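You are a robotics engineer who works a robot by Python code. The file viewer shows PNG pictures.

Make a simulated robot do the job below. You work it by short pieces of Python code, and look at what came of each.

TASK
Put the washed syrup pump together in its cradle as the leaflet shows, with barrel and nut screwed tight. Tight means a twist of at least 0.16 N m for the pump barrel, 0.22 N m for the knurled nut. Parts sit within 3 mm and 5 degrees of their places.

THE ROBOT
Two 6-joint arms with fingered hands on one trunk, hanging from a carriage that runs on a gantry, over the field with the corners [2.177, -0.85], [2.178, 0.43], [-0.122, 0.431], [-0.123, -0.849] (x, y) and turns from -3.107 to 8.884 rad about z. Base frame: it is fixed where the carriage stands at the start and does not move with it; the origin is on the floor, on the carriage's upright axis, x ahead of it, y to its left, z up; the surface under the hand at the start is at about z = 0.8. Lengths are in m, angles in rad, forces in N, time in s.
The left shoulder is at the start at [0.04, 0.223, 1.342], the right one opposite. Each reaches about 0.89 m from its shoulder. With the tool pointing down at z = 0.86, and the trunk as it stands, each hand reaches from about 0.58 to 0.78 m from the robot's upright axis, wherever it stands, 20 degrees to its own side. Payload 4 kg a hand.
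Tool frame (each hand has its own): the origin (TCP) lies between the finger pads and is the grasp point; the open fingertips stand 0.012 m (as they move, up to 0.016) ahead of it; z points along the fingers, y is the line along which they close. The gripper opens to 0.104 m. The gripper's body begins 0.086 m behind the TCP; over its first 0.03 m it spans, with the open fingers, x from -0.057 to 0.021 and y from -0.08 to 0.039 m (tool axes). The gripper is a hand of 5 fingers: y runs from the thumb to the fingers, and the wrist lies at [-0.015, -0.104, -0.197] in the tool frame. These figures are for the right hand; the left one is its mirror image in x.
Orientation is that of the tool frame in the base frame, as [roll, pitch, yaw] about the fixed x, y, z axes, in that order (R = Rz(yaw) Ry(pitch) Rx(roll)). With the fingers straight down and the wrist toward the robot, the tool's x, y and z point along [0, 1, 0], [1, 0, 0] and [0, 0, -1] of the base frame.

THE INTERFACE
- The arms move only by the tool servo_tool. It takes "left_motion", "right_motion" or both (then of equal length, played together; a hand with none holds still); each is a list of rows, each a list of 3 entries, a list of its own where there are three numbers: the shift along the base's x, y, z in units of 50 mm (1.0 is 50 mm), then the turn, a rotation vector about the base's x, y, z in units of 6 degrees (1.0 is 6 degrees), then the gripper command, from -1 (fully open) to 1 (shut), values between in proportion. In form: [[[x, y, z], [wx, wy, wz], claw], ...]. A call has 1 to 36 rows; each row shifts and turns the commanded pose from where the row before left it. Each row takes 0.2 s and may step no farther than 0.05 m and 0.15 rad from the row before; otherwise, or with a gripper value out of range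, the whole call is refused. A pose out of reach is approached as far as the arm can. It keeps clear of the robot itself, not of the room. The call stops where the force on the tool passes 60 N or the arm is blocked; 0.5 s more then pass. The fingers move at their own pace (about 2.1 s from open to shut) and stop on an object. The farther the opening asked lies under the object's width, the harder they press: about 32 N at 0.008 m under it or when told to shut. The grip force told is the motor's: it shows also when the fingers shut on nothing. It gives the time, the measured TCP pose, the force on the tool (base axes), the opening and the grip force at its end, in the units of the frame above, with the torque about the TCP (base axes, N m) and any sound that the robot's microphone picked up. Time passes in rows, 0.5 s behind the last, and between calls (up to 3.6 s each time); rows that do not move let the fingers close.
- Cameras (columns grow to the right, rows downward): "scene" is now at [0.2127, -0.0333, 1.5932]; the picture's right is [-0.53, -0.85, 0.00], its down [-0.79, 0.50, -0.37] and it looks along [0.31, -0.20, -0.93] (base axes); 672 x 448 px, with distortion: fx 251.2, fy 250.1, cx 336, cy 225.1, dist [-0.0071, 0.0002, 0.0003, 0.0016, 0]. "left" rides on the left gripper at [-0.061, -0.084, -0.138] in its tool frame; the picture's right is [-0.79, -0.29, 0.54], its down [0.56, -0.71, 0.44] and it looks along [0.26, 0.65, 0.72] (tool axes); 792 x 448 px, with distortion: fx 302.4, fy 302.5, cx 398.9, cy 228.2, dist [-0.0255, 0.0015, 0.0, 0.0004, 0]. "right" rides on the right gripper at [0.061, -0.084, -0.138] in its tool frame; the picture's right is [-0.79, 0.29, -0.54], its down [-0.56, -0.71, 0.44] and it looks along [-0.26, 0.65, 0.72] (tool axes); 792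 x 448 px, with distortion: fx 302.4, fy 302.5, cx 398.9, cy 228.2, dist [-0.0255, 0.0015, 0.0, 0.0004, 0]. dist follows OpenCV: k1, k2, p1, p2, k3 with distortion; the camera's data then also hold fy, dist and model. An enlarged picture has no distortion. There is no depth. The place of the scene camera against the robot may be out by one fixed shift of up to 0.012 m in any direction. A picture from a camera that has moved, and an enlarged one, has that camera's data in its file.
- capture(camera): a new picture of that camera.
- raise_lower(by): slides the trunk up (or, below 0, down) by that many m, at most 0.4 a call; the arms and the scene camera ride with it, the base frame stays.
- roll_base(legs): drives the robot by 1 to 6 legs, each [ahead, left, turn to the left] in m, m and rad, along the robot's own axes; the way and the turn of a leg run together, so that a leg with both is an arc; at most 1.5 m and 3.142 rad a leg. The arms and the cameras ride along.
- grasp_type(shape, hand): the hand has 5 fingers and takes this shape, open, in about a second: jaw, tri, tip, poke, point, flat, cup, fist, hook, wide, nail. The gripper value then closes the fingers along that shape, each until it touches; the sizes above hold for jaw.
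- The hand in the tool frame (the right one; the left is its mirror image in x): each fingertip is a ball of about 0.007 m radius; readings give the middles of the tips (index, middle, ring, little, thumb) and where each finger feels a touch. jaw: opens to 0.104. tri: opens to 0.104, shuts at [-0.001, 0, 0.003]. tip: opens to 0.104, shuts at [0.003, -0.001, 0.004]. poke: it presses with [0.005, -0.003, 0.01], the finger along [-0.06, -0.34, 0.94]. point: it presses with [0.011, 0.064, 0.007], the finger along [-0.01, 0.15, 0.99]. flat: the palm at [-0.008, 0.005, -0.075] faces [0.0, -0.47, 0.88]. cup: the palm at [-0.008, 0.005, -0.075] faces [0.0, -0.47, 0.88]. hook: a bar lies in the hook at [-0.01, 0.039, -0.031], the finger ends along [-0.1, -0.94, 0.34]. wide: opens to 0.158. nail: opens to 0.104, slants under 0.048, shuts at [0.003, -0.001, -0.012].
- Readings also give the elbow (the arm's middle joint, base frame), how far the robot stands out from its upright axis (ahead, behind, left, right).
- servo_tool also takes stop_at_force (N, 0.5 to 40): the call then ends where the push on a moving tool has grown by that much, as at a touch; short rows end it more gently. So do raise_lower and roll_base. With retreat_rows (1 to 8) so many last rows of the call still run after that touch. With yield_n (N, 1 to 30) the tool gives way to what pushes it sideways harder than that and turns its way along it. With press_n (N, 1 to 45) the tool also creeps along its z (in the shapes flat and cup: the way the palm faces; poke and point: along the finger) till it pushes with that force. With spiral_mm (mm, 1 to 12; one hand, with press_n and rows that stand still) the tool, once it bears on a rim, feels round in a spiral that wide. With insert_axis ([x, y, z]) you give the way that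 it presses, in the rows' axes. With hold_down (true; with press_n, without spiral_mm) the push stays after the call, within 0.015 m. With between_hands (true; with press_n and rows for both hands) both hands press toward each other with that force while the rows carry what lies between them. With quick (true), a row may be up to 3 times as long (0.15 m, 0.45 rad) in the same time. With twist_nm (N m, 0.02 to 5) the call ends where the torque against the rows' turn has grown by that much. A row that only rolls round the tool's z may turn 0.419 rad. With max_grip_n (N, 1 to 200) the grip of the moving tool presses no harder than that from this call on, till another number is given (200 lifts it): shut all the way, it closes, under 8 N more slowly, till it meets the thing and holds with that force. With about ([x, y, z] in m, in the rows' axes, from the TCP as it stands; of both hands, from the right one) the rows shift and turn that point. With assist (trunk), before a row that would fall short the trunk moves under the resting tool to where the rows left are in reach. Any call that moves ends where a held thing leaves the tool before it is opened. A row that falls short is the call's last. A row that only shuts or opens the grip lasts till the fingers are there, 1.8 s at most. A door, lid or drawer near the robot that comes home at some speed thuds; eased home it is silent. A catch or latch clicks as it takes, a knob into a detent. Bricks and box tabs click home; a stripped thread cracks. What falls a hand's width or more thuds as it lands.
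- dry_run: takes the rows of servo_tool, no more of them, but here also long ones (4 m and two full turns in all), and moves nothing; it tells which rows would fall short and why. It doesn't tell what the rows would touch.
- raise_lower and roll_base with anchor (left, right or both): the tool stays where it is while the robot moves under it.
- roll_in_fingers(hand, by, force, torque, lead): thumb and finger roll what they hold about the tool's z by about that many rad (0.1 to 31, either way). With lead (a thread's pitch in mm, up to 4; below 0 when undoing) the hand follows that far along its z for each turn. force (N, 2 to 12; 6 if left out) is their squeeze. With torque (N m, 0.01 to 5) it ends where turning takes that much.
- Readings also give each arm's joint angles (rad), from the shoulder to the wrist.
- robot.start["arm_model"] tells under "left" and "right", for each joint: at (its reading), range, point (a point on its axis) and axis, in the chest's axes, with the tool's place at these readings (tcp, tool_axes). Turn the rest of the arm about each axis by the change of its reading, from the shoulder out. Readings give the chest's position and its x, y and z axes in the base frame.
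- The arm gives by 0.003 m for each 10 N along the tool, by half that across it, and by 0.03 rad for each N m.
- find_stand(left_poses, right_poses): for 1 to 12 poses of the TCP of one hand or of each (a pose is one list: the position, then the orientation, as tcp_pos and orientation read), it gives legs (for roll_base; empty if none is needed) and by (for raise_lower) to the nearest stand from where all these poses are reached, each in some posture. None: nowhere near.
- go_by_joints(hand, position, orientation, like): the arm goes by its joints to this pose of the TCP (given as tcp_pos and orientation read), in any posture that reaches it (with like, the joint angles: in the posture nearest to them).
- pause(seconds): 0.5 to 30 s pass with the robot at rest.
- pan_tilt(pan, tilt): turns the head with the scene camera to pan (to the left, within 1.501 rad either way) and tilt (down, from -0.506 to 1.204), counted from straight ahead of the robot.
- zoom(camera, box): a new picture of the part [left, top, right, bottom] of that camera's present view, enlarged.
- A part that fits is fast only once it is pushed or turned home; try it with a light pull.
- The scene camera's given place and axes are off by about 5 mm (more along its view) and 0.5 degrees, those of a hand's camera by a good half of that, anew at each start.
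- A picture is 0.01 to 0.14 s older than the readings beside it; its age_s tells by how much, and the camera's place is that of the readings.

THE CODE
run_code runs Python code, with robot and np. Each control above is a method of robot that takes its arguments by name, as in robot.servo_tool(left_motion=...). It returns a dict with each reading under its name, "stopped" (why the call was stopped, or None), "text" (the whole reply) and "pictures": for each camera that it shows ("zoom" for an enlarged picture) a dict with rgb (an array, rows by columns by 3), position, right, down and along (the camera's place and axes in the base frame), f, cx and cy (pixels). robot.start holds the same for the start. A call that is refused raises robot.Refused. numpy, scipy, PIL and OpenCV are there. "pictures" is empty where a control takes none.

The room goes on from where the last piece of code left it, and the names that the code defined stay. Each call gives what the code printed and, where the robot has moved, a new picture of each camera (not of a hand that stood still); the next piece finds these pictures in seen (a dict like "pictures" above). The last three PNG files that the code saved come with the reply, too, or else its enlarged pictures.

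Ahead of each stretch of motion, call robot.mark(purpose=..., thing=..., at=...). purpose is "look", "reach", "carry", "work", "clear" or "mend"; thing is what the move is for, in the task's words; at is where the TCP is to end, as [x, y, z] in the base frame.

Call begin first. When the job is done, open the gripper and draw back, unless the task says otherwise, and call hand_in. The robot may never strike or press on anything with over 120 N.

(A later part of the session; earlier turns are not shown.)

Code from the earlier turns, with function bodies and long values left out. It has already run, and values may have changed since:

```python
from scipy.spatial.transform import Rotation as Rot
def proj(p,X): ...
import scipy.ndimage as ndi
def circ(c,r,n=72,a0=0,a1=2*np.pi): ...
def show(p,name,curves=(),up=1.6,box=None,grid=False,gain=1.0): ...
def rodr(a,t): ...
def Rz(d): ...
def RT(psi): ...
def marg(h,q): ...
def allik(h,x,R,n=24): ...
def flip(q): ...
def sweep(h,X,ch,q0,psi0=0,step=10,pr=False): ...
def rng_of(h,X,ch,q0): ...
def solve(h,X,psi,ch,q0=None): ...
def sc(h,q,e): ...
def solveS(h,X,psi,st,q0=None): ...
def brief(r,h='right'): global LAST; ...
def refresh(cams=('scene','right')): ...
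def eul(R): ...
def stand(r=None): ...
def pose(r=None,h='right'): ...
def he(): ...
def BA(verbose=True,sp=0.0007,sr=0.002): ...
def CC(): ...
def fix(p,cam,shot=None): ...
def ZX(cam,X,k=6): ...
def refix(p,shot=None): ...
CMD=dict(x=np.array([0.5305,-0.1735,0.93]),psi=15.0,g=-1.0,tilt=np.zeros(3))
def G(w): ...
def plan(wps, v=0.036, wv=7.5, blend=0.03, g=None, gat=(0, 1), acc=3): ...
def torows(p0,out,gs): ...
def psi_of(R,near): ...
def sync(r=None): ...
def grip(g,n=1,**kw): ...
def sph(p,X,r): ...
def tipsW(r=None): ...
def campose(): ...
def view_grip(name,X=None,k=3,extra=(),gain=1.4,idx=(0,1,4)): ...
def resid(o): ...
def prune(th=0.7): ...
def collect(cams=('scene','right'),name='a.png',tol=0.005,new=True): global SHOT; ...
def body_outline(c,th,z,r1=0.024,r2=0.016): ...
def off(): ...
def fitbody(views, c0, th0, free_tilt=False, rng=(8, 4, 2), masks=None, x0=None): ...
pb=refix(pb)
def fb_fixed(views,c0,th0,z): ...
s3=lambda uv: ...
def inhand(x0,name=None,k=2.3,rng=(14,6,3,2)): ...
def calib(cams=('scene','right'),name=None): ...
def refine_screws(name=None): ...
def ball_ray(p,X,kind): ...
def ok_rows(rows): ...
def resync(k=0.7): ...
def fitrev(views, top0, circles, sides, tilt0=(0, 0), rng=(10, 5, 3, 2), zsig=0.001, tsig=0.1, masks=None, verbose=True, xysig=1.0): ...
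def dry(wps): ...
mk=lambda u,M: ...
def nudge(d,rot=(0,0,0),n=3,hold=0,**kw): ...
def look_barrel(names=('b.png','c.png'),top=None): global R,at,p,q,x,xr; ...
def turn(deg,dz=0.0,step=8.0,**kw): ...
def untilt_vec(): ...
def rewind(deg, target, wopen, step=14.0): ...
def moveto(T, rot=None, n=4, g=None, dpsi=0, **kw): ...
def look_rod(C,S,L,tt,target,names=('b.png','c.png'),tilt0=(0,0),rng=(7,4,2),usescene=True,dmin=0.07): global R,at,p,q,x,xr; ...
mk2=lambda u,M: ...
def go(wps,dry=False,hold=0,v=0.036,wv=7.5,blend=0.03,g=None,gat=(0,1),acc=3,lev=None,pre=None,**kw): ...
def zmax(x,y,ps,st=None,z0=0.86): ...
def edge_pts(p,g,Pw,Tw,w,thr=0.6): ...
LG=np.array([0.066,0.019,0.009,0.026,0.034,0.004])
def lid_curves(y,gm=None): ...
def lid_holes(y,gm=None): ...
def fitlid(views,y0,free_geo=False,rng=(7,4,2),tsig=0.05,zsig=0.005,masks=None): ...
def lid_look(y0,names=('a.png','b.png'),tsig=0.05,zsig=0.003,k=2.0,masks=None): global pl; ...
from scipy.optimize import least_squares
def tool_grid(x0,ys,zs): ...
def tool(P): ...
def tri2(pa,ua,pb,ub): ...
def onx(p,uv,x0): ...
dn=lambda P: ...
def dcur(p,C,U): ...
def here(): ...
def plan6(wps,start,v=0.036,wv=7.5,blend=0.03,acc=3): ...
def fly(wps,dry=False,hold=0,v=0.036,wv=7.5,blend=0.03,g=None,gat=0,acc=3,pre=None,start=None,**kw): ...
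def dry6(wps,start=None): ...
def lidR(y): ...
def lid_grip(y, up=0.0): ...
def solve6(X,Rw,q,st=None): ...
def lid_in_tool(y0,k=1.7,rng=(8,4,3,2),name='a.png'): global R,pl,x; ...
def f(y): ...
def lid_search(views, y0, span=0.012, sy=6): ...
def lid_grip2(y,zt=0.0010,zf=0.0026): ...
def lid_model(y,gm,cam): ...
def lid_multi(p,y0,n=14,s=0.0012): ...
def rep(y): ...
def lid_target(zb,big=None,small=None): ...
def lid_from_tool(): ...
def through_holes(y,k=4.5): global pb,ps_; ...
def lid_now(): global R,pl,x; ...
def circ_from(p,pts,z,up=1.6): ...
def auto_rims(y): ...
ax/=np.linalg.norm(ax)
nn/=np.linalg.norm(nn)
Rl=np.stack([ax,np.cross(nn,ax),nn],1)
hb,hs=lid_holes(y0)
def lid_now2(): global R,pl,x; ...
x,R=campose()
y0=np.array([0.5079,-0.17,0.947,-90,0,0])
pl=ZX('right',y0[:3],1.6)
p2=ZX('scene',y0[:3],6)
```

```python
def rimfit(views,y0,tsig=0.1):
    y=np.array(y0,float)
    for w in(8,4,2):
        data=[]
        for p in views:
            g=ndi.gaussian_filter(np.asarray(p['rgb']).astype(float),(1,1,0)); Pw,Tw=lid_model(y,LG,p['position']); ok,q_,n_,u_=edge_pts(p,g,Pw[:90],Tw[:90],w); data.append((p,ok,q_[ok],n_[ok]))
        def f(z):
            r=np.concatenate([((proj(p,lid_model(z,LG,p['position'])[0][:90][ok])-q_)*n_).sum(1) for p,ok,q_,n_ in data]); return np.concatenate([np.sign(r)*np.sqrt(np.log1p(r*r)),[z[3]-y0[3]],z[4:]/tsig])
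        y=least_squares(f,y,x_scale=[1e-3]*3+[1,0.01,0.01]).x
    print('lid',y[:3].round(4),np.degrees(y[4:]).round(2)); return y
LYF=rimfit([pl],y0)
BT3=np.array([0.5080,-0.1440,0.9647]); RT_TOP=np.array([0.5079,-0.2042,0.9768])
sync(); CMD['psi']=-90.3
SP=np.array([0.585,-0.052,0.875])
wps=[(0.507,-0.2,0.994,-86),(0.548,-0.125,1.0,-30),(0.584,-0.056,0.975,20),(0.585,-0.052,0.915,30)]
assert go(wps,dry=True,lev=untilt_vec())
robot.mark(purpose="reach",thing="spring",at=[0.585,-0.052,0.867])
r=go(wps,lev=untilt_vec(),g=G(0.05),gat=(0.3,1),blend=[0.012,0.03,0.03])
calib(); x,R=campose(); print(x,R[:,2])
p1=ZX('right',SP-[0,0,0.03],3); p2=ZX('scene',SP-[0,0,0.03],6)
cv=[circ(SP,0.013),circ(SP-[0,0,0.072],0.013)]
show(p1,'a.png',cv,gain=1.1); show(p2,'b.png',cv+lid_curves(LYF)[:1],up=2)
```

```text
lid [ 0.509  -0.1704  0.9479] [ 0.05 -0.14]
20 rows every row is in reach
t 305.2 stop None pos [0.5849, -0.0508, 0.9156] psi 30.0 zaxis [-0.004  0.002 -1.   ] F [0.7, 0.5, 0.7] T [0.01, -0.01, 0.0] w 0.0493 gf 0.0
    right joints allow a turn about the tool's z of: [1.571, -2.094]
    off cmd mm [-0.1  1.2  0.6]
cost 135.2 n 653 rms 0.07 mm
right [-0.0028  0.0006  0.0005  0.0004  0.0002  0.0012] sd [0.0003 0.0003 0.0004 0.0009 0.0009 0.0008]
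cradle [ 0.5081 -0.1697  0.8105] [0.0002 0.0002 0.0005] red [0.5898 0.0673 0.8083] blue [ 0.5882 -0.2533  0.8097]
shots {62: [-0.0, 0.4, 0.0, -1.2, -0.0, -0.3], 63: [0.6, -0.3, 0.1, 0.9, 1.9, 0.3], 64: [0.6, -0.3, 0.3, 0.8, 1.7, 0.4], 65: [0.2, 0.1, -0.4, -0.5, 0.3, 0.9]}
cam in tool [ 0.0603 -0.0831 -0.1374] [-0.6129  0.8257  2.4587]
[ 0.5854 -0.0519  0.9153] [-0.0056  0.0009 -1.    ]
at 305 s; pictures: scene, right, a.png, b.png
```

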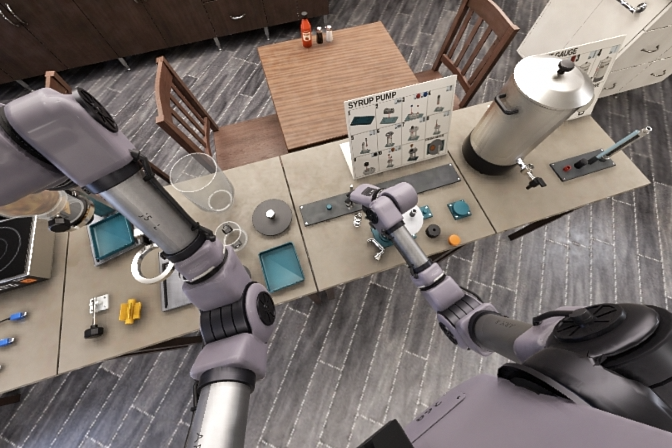

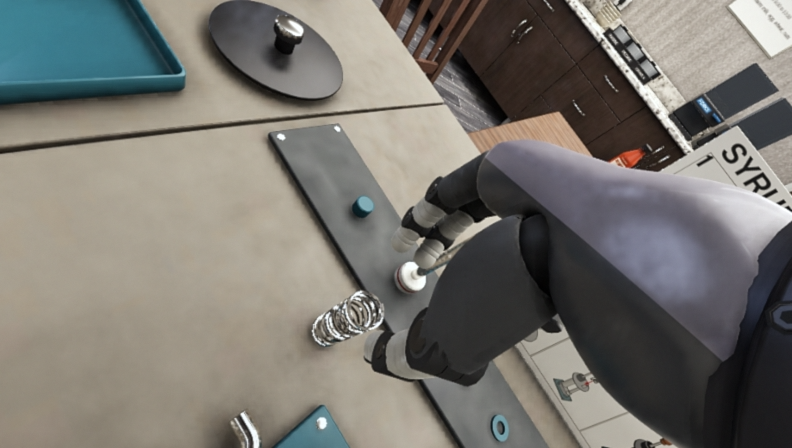

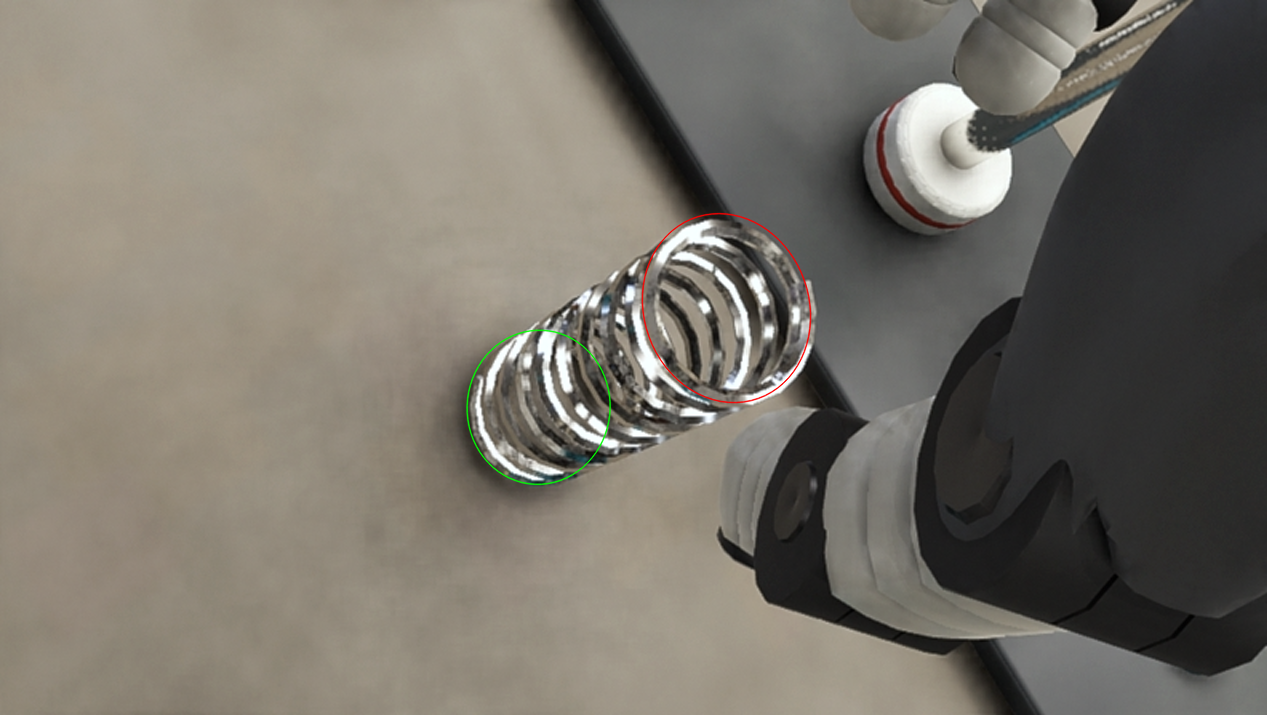

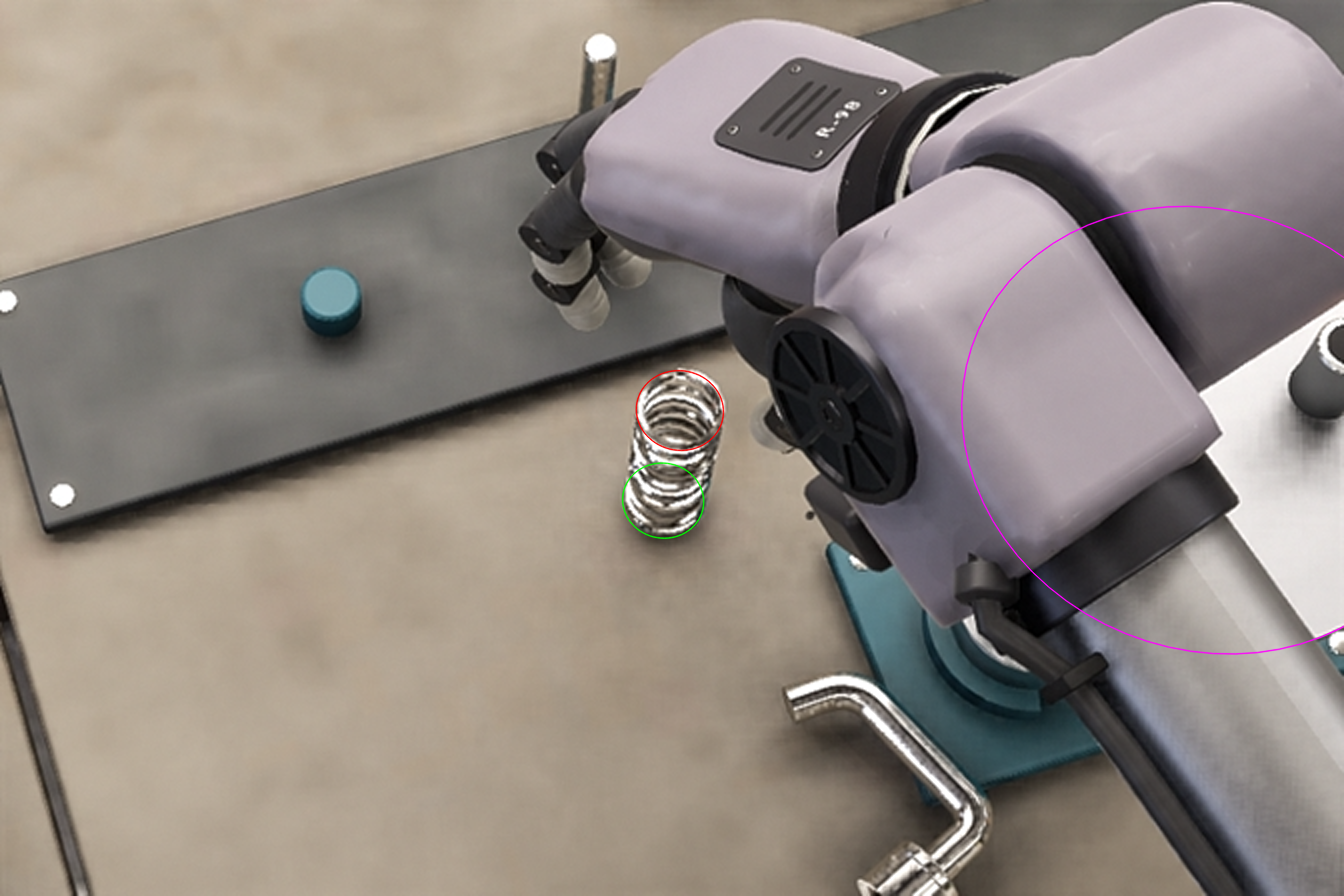

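```python
SP=np.array([0.5848,-0.0522,0.8745])
T=SP-RT(38)@[-0.0012,0.0005,0]; T[2]=0.868
r=moveto(T,n=6,dpsi=8,g=G(0.044),stop_at_force=4)
calib(); x,R=campose(); print(x,'err',x-T,R[:,2],'spring in tool',R.T@(SP-x))
p=view_grip('a.png',x,3,extra=[circ(SP,0.013)])
```

```text
t 307.5 stop None pos [0.5829, -0.0502, 0.8687] psi 37.9 zaxis [-0.002 -0.004 -1.   ] F [0.6, 0.4, -0.4] T [0.01, -0.02, -0.02] w 0.0432 gf 0.0
    right joints allow a turn about the tool's z of: [3.316, -2.094]
cost 135.9 n 660 rms 0.07 mm
right [-0.0028  0.0006  0.0005  0.0004  0.0002  0.0012] sd [0.0003 0.0003 0.0004 0.0009 0.0009 0.0008]
cradle [ 0.508  -0.1697  0.8105] [0.0002 0.0002 0.0005] red [0.5898 0.0673 0.8083] blue [ 0.5882 -0.2533  0.8097]
shots {63: [0.6, -0.3, 0.1, 0.9, 1.9, 0.3], 64: [0.6, -0.3, 0.3, 0.8, 1.7, 0.4], 65: [0.2, 0.1, -0.4, -0.5, 0.2, 0.8], 66: [0.3, 0.1, 0.3, -0.6, 1.1, 0.7]}
cam in tool [ 0.0608 -0.0846 -0.1374] [-0.6128  0.8296  2.4581]
[ 0.5828 -0.0514  0.8681] err [-0.0008  0.0002  0.0001] [-0.0004 -0.0032 -1.    ] spring in tool [-0.0019  0.001  -0.0064]
at 308 s; pictures: scene, right, a.png
```

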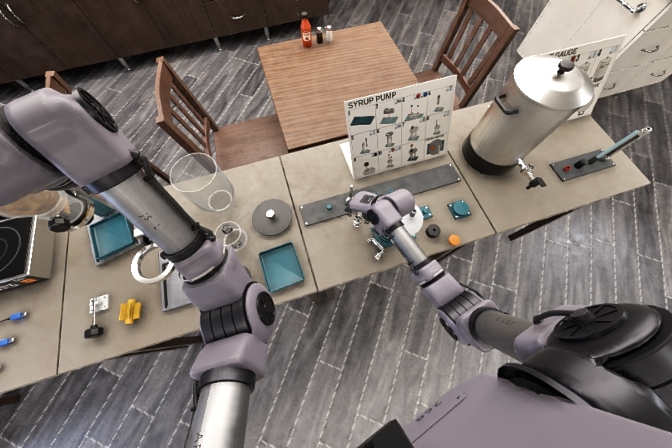

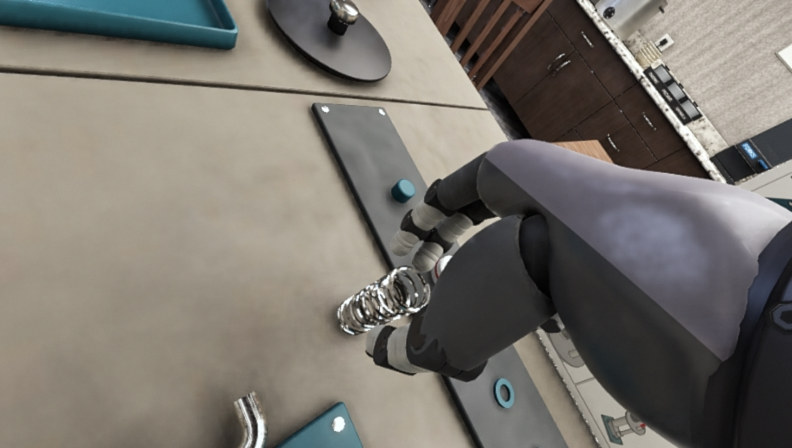

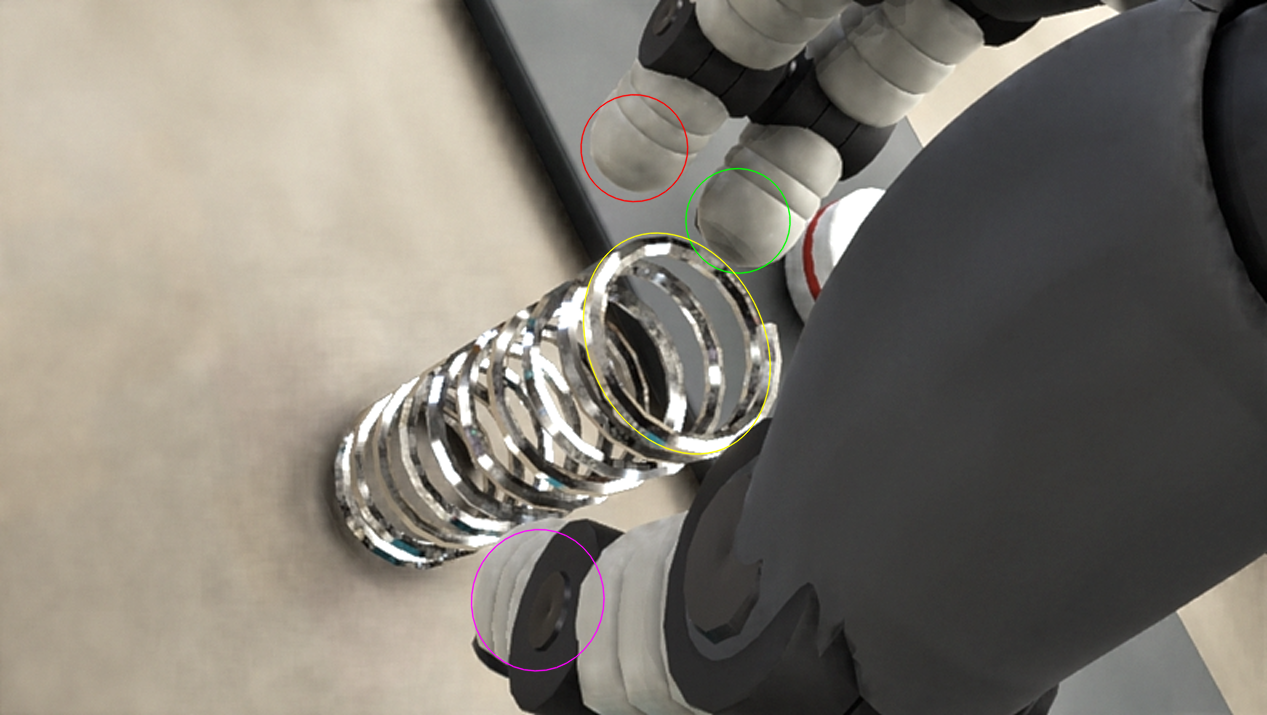

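```python
r=grip(G(0.012),n=2,max_grip_n=6)
calib(); x,R=campose()
p=view_grip('a.png',x+[0,0,-0.02],3,extra=[circ(SP,0.013),circ(SP-[0,0,0.072],0.013)])
```

```text
t 309.0 stop None pos [0.583, -0.0503, 0.8689] psi 37.9 zaxis [ 0.001 -0.004 -1.   ] F [0.2, -0.2, -0.2] T [0.0, -0.04, -0.01] w 0.0201 gf 5.9
    right joints allow a turn about the tool's z of: [3.316, -2.094]
    right_mean force: [0.02, -0.03, 0.16]
    right_touch: [[0.0038, 0.0121, 0.0041], [-0.0082, 0.0118, 0.0041], -, -, [-0.0012, -0.0125, 0.0028]]
    tips [[0.0078, 0.0158, 0.0041], [-0.01, 0.0163, 0.0033], [-0.0262, -0.0059, -0.0612], [-0.0415, -0.0086, -0.0652], [0.0002, -0.0201, 0.0028]]
cost 136.0 n 666 rms 0.07 mm
right [-0.0028  0.0006  0.0005  0.0005  0.0002  0.0012] sd [0.0003 0.0003 0.0004 0.0009 0.0009 0.0008]
cradle [ 0.508  -0.1697  0.8105] [0.0002 0.0002 0.0005] red [0.5897 0.0673 0.8083] blue [ 0.5882 -0.2533  0.8097]
shots {64: [0.6, -0.3, 0.3, 0.8, 1.7, 0.4], 65: [0.2, 0.1, -0.4, -0.5, 0.2, 0.8], 66: [0.2, 0.1, 0.3, -0.6, 1.0, 0.7], 67: [0.2, -0.1, 0.1, 0.1, 0.3, -0.2]}
cam in tool [ 0.0606 -0.0845 -0.1376] [-0.6109  0.8279  2.4595]
at 309 s; pictures: scene, right, a.png
```

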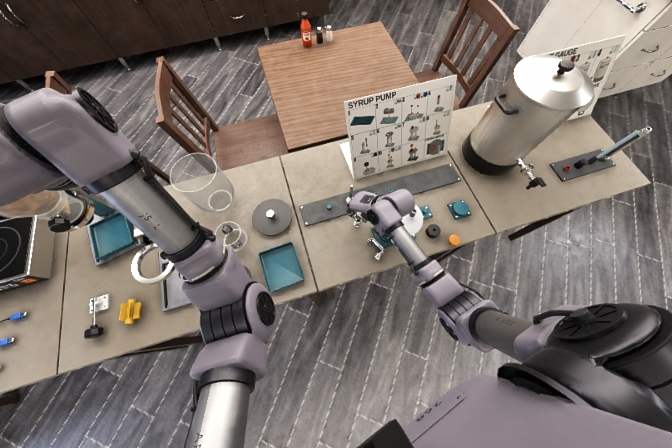

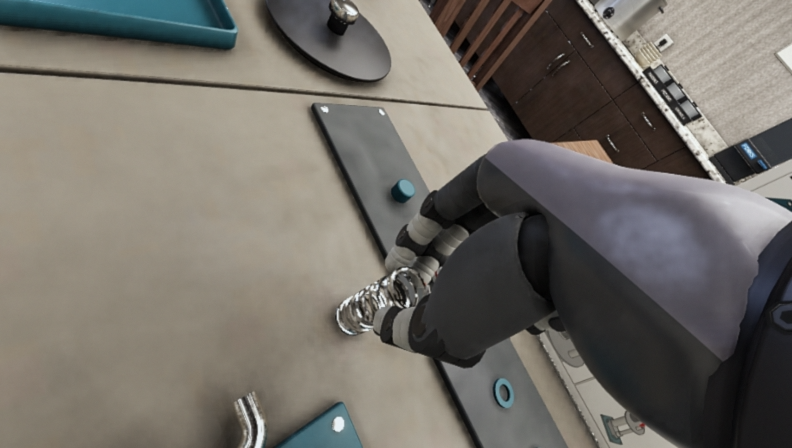

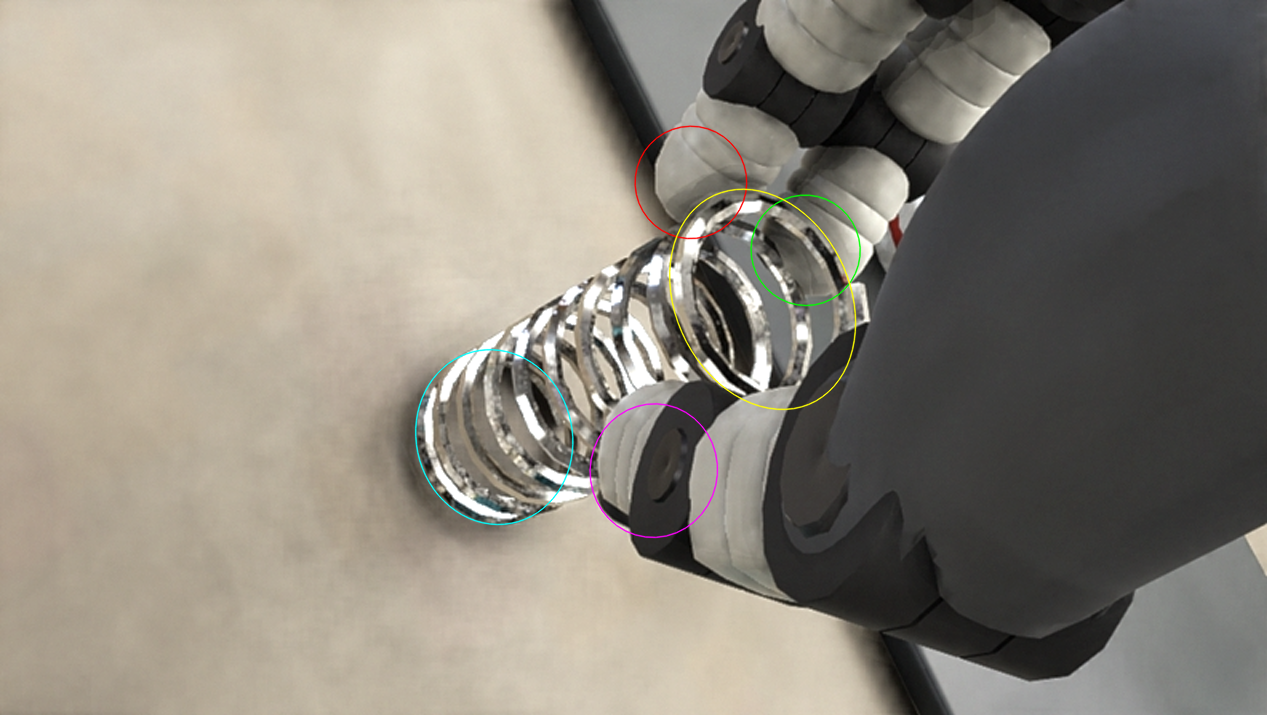

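```python
tt=R.T@(SP-x); print(tt)
T=BT3+[0,0,0.010+0.072]-RT(15)@tt; print(T)
CMD['x']=x.copy()
robot.mark(purpose="carry",thing="spring",at=[float(T[0]),float(T[1]),0.984])
r=go([(x[0],x[1],1.045,30),(T[0],T[1],T[2]+0.002,15)],blend=0.03,v=0.03,acc=4)
calib(); x,R=campose(); print(x,R[:,2])
top=x+R@tt; bot=top+R@[0,0,0.072]; print('bottom-mouth',bot-BT3)
p1=ZX('right',bot+[0,0,0.025],2.6); p2=ZX('scene',bot+[0,0,0.02],6)
cv=[circ(top,0.013),circ(bot,0.013),circ(BT3,0.0157)]
show(p1,'a.png',cv,gain=1.0); u=proj(p2,bot).astype(int); show(p2,'b.png',cv,up=5,box=(u[0]-110,u[1]-90,u[0]+110,u[1]+60))
```

```text
[-0.002   0.0011 -0.006 ]
[ 0.5065 -0.1424  1.0407]
t 312.3 stop None pos [0.5078, -0.1428, 1.0415] psi 15.0 zaxis [ 0.005 -0.001 -1.   ] F [0.8, -0.8, -0.6] T [-0.01, -0.01, -0.01] w 0.0198 gf 6.1
    right joints allow a turn about the tool's z of: [1.745, -1.92]
    right_touch: [[0.0037, 0.0117, 0.0045], [-0.008, 0.0124, 0.004], -, -, [-0.0011, -0.0134, 0.0027]]
    off cmd mm [ 1.3 -0.4 -1.2]
cost 137.8 n 673 rms 0.07 mm
right [-0.0027  0.0006  0.0005  0.0005  0.0001  0.0011] sd [0.0003 0.0003 0.0004 0.0008 0.0009 0.0008]
cradle [ 0.508  -0.1697  0.8105] [0.0002 0.0002 0.0005] red [0.5897 0.0673 0.8083] blue [ 0.5882 -0.2533  0.8097]
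shots {65: [0.2, 0.1, -0.3, -0.6, 0.2, 0.8], 66: [0.2, 0.1, 0.4, -0.7, 1.1, 0.7], 67: [0.2, -0.0, 0.1, 0.1, 0.3, -0.2], 68: [0.1, -0.3, -1.0, 1.3, -0.7, -0.2]}
cam in tool [ 0.0606 -0.0824 -0.1361] [-0.61    0.8264  2.4591]
[ 0.5083 -0.1424  1.0403] [ 0.0031  0.001  -1.    ]
bottom-mouth [0.0021 0.0001 0.0096]
at 312 s; pictures: scene, right, a.png, b.png
```

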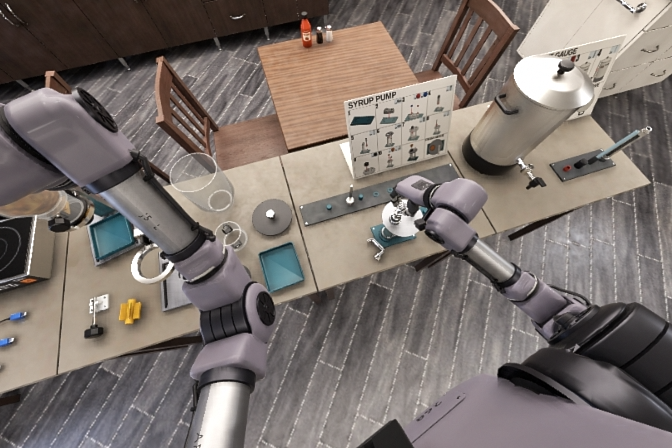

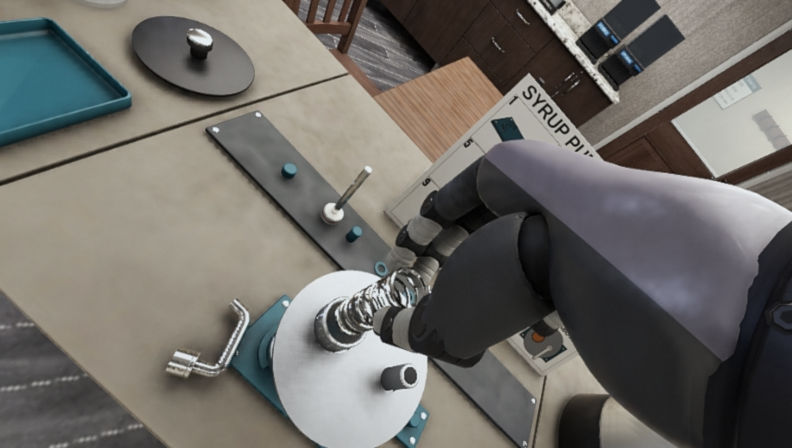

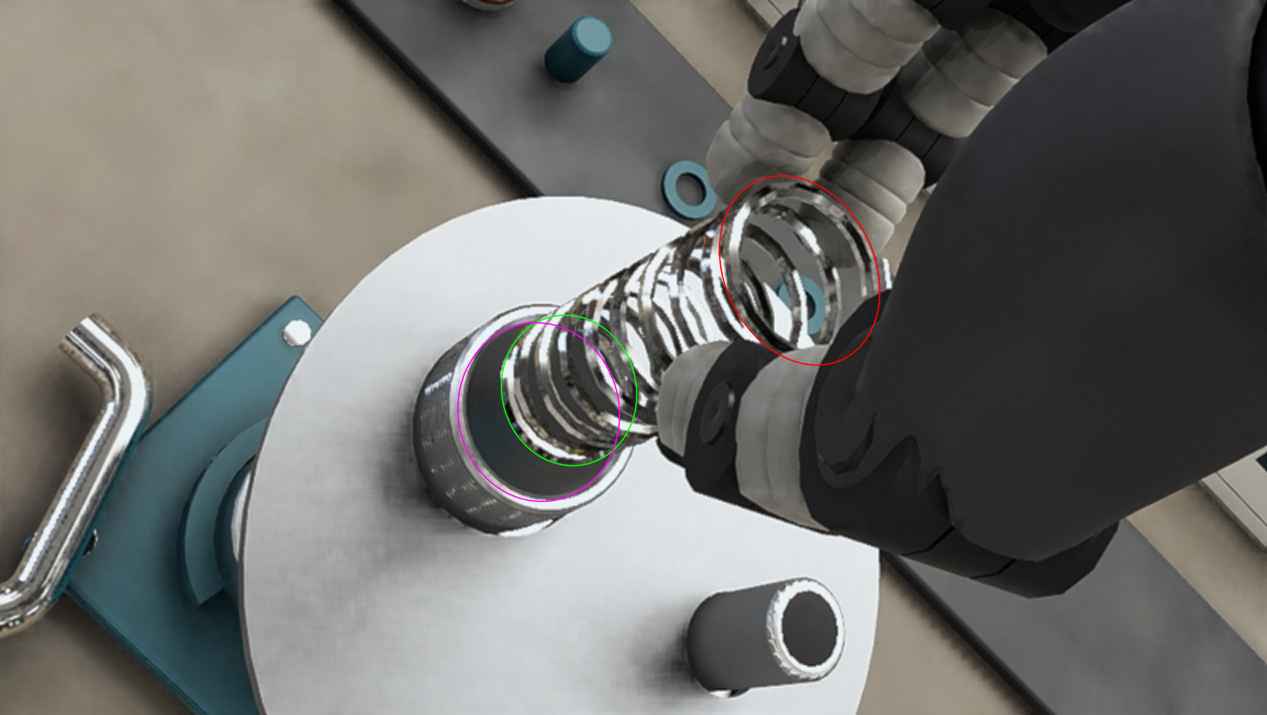

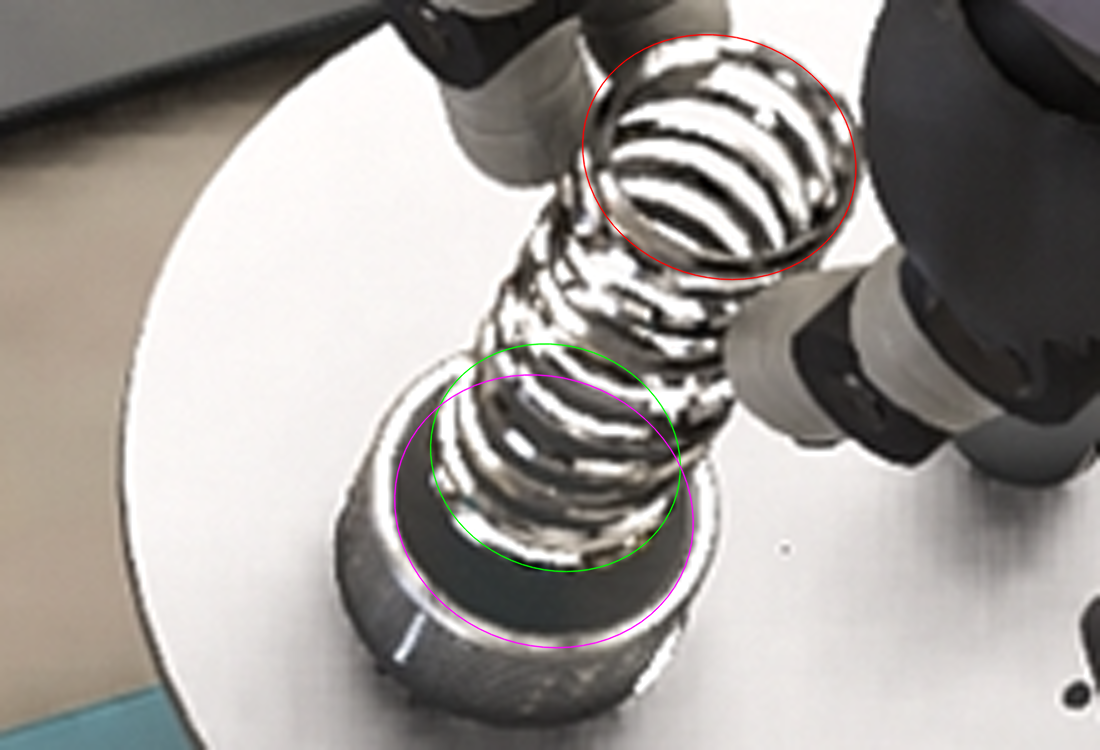

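```python
T=np.array([x[0]-0.0014,x[1]-0.0002,0.978]); d=T-x
rows=[[[d[0]/0.05,d[1]/0.05,-0.003/0.05],[0,0,0],CMD['g']]]+[[[0,0,(d[2]+0.003)/12/0.05],[0,0,0],CMD['g']]]*12
r=brief(robot.servo_tool(right_motion=rows,stop_at_force=3)); sync(r)
calib(); x,R=campose(); print(x)
p=view_grip('a.png',x+[0,0,-0.01],3,extra=[circ(BT3,0.0157)],gain=1.1)
```

```text
t 315.4 stop None pos [0.5055, -0.1447, 0.9808] psi 15.1 zaxis [ 0.005 -0.001 -1.   ] F [1.1, 0.6, 1.0] T [0.01, -0.04, 0.04] w 0.0193 gf 6.0
    right joints allow a turn about the tool's z of: [1.92, -1.92]
    right_touch: [[0.0043, 0.0114, 0.0031], [-0.0082, 0.0123, 0.0039], -, -, [-0.0007, -0.0126, 0.0022]]
cost 138.5 n 680 rms 0.07 mm
right [-0.0027  0.0005  0.0005  0.0004  0.0001  0.0011] sd [0.0003 0.0003 0.0004 0.0008 0.0009 0.0008]
cradle [ 0.508  -0.1697  0.8105] [0.0002 0.0002 0.0005] red [0.5898 0.0673 0.8083] blue [ 0.5882 -0.2533  0.8097]
shots {66: [0.2, 0.1, 0.4, -0.7, 1.1, 0.8], 67: [0.2, -0.1, 0.1, 0.2, 0.3, -0.2], 68: [0.1, -0.3, -1.0, 1.4, -0.7, -0.2], 69: [0.3, 0.1, -0.1, -0.2, -0.0, -0.6]}
cam in tool [ 0.0628 -0.0835 -0.1383] [-0.613   0.8285  2.4598]
[ 0.5051 -0.1435  0.9813]
at 315 s; pictures: scene, right, a.png
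```

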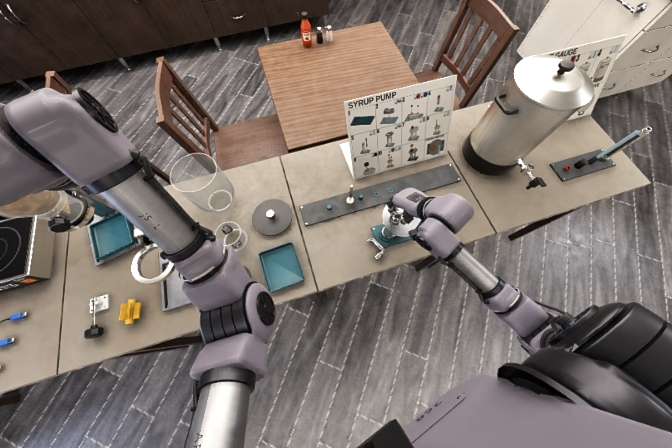

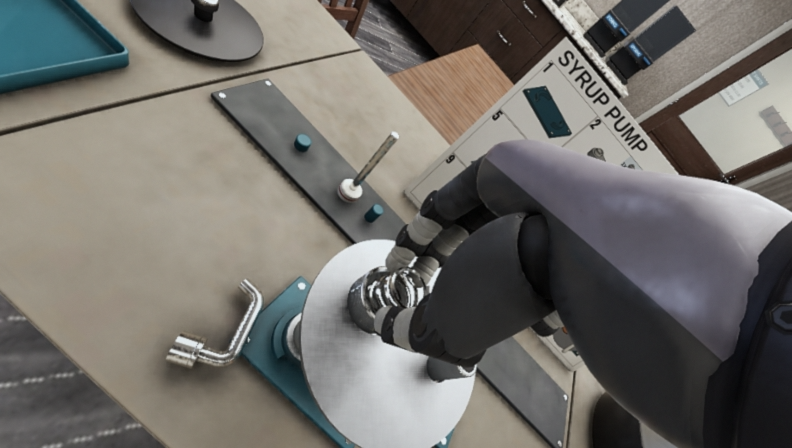

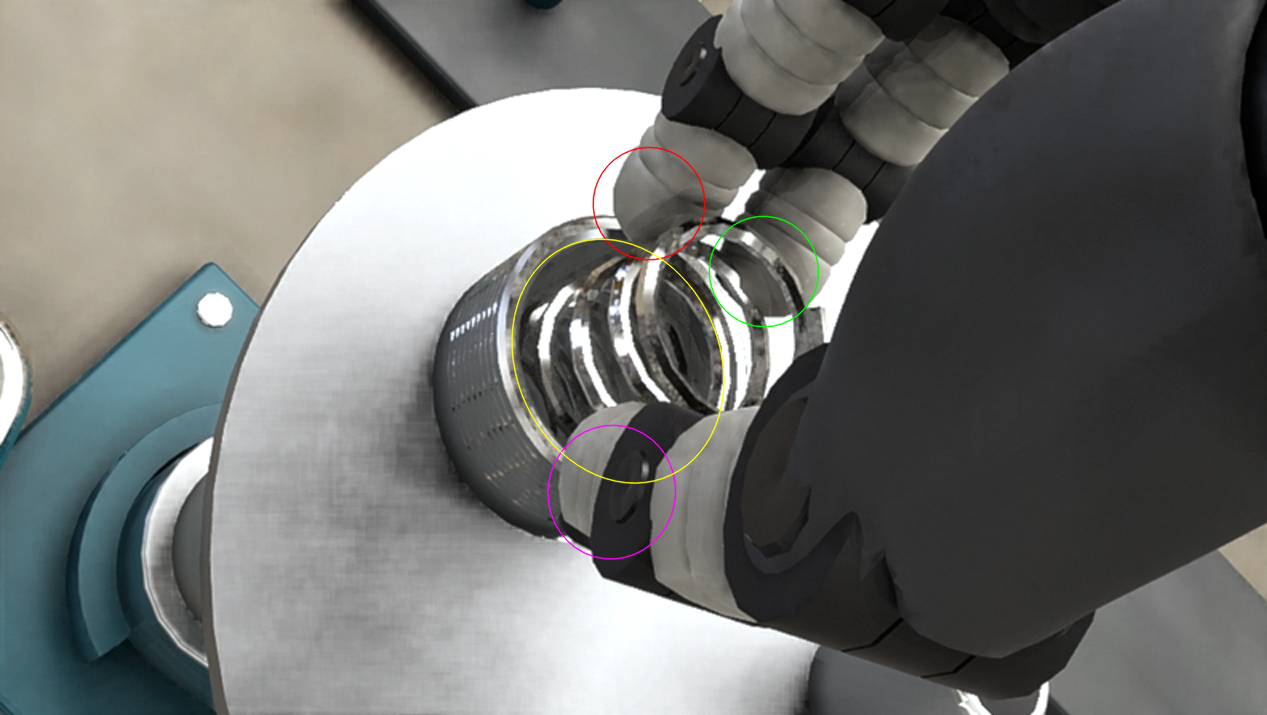

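```python
PL=np.array([0.680,-0.056,0.931])
pa=ZX('right',PL-[0,0,0.06],4.5); pb_=ZX('scene',PL-[0,0,0.06],6)
PLC=[(0,0.005,'all'),(0.109,0.015,'all'),(0.12,0.015,'near')]; PLS=[(0.005,0.09,0.005)]
xr,at,cv=fitrev([pa,pb_],PL,PLC,PLS,rng=(8,4,2),zsig=0.002,tsig=0.005)
show(pa,'a.png',cv,gain=1.1); u=proj(pb_,PL-[0,0,0.06]).astype(int); show(pb_,'b.png',cv,up=5,box=(u[0]-80,u[1]-85,u[0]+80,u[1]+85))
PL=xr[:3].copy()
```

```text
rev top [ 0.6799 -0.0567  0.931 ] tilt deg [ 0.03 -0.23] med 0.49 335
at 315 s; pictures: a.png, b.png
```

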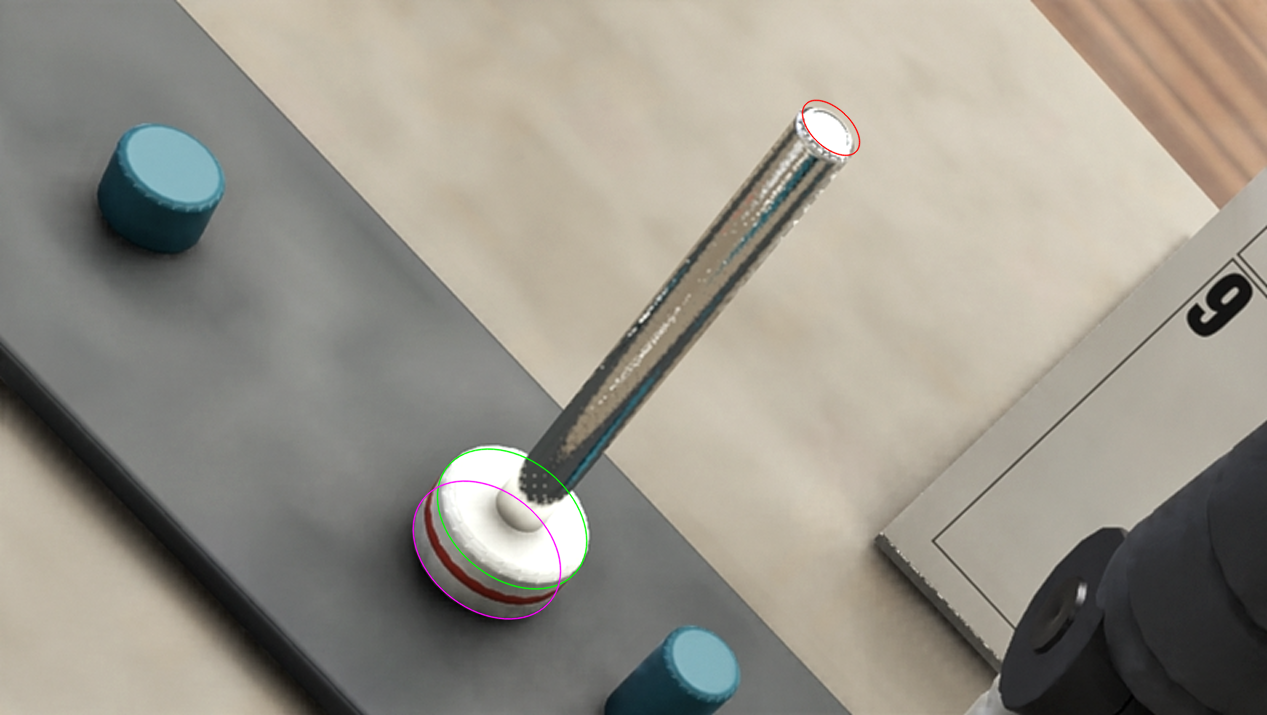

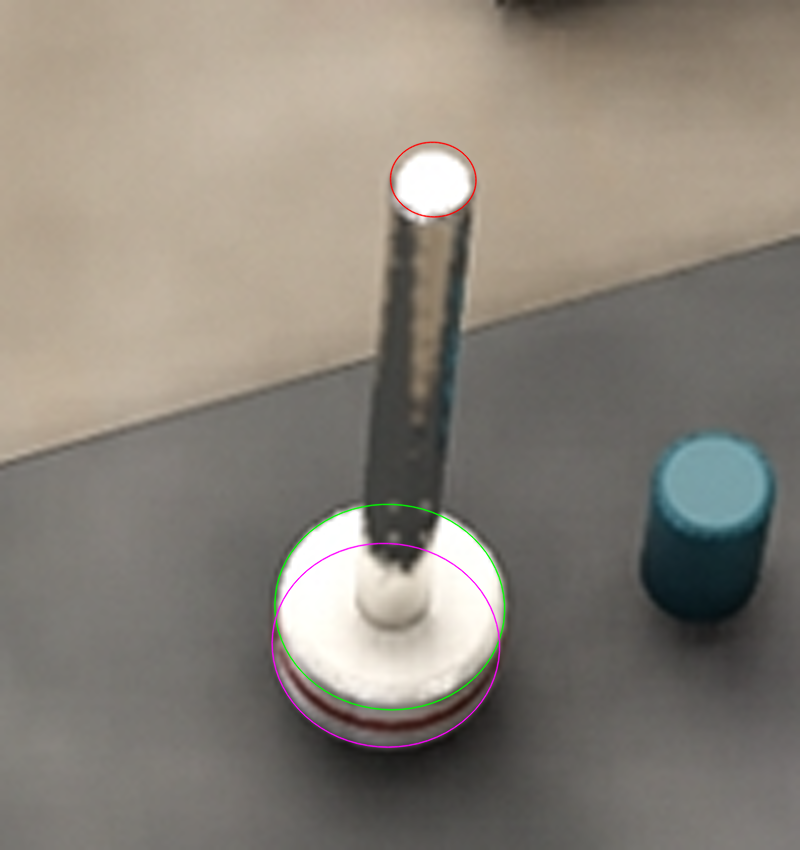

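```python
PL=np.array([0.680,-0.0567,0.9303])
T=PL-RT(15)@[-0.002,0.0005,0]; T[2]=0.899
CMD['x']=x.copy()
robot.mark(purpose="clear",thing="spring",at=[0.51,-0.14,1.0])
r=grip(G(0.04),n=1)
robot.mark(purpose="reach",thing="plunger",at=[float(t) for t in T])
r=go([(0.512,-0.141,1.0,15),(T[0]-0.002,T[1],0.975,15),(T[0],T[1],T[2],15)],blend=[0.012,0.025],lev=untilt_vec(),hold=1)
calib(); x,R=campose(); print(x,R[:,2],'rod in tool',R.T@(PL-x))
p=view_grip('a.png',x+[0,0,-0.03],2.6,extra=[circ(PL-[0,0,0.1085],0.015),circ([PL[0],PL[1],x[2]-0.002],0.005)],gain=1.1)
p2=ZX('scene',BT3,6); u=proj(p2,BT3).astype(int); show(p2,'b.png',[],up=4,box=(u[0]-130,u[1]-100,u[0]+170,u[1]+130),gain=1.2)
```

```text
t 317.1 stop None pos [0.5058, -0.1438, 0.9798] psi 15.1 zaxis [ 0.003 -0.001 -1.   ] F [0.8, -0.1, -0.1] T [-0.02, 0.01, -0.01] w 0.0383 gf 0.1
    right joints allow a turn about the tool's z of: [1.92, -1.92]
    right_mean force: [0.37, 0.49, 0.11]
    tips [[0.0078, 0.0271, 0.0032], [-0.0102, 0.0265, 0.0043], [-0.0257, -0.008, -0.056], [-0.0416, -0.0099, -0.0624], [-0.0005, -0.0286, 0.0032]]
t 319.7 stop None pos [0.6811, -0.0524, 0.8974] psi 15.0 zaxis [-0.    -0.002 -1.   ] F [0.5, -1.0, -0.4] T [-0.03, 0.01, 0.01] w 0.0385 gf 0.0
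    right joints allow a turn about the tool's z of: [1.92, -1.396]
    off cmd mm [ 2.1  2.5 -1.6]
cost 140.3 n 686 rms 0.07 mm
right [-0.0027  0.0005  0.0005  0.0005  0.      0.001 ] sd [0.0003 0.0003 0.0004 0.0008 0.0009 0.0008]
cradle [ 0.508  -0.1697  0.8105] [0.0002 0.0002 0.0005] red [0.5897 0.0673 0.8083] blue [ 0.5882 -0.2533  0.8097]
shots {67: [0.2, -0.0, 0.1, 0.1, 0.3, -0.1], 68: [0.1, -0.3, -1.1, 1.3, -0.8, -0.3], 69: [0.3, 0.1, -0.1, -0.2, -0.1, -0.6], 70: [0.9, -0.2, 0.4, 0.1, 2.2, 0.7]}
cam in tool [ 0.061  -0.0846 -0.1377] [-0.6106  0.8296  2.4561]
[ 0.6813 -0.0531  0.8975] [ 0.0022 -0.0019 -1.    ] rod in tool [-0.0032 -0.0022 -0.0328]
at 320 s; pictures: scene, right, a.png, b.png
```

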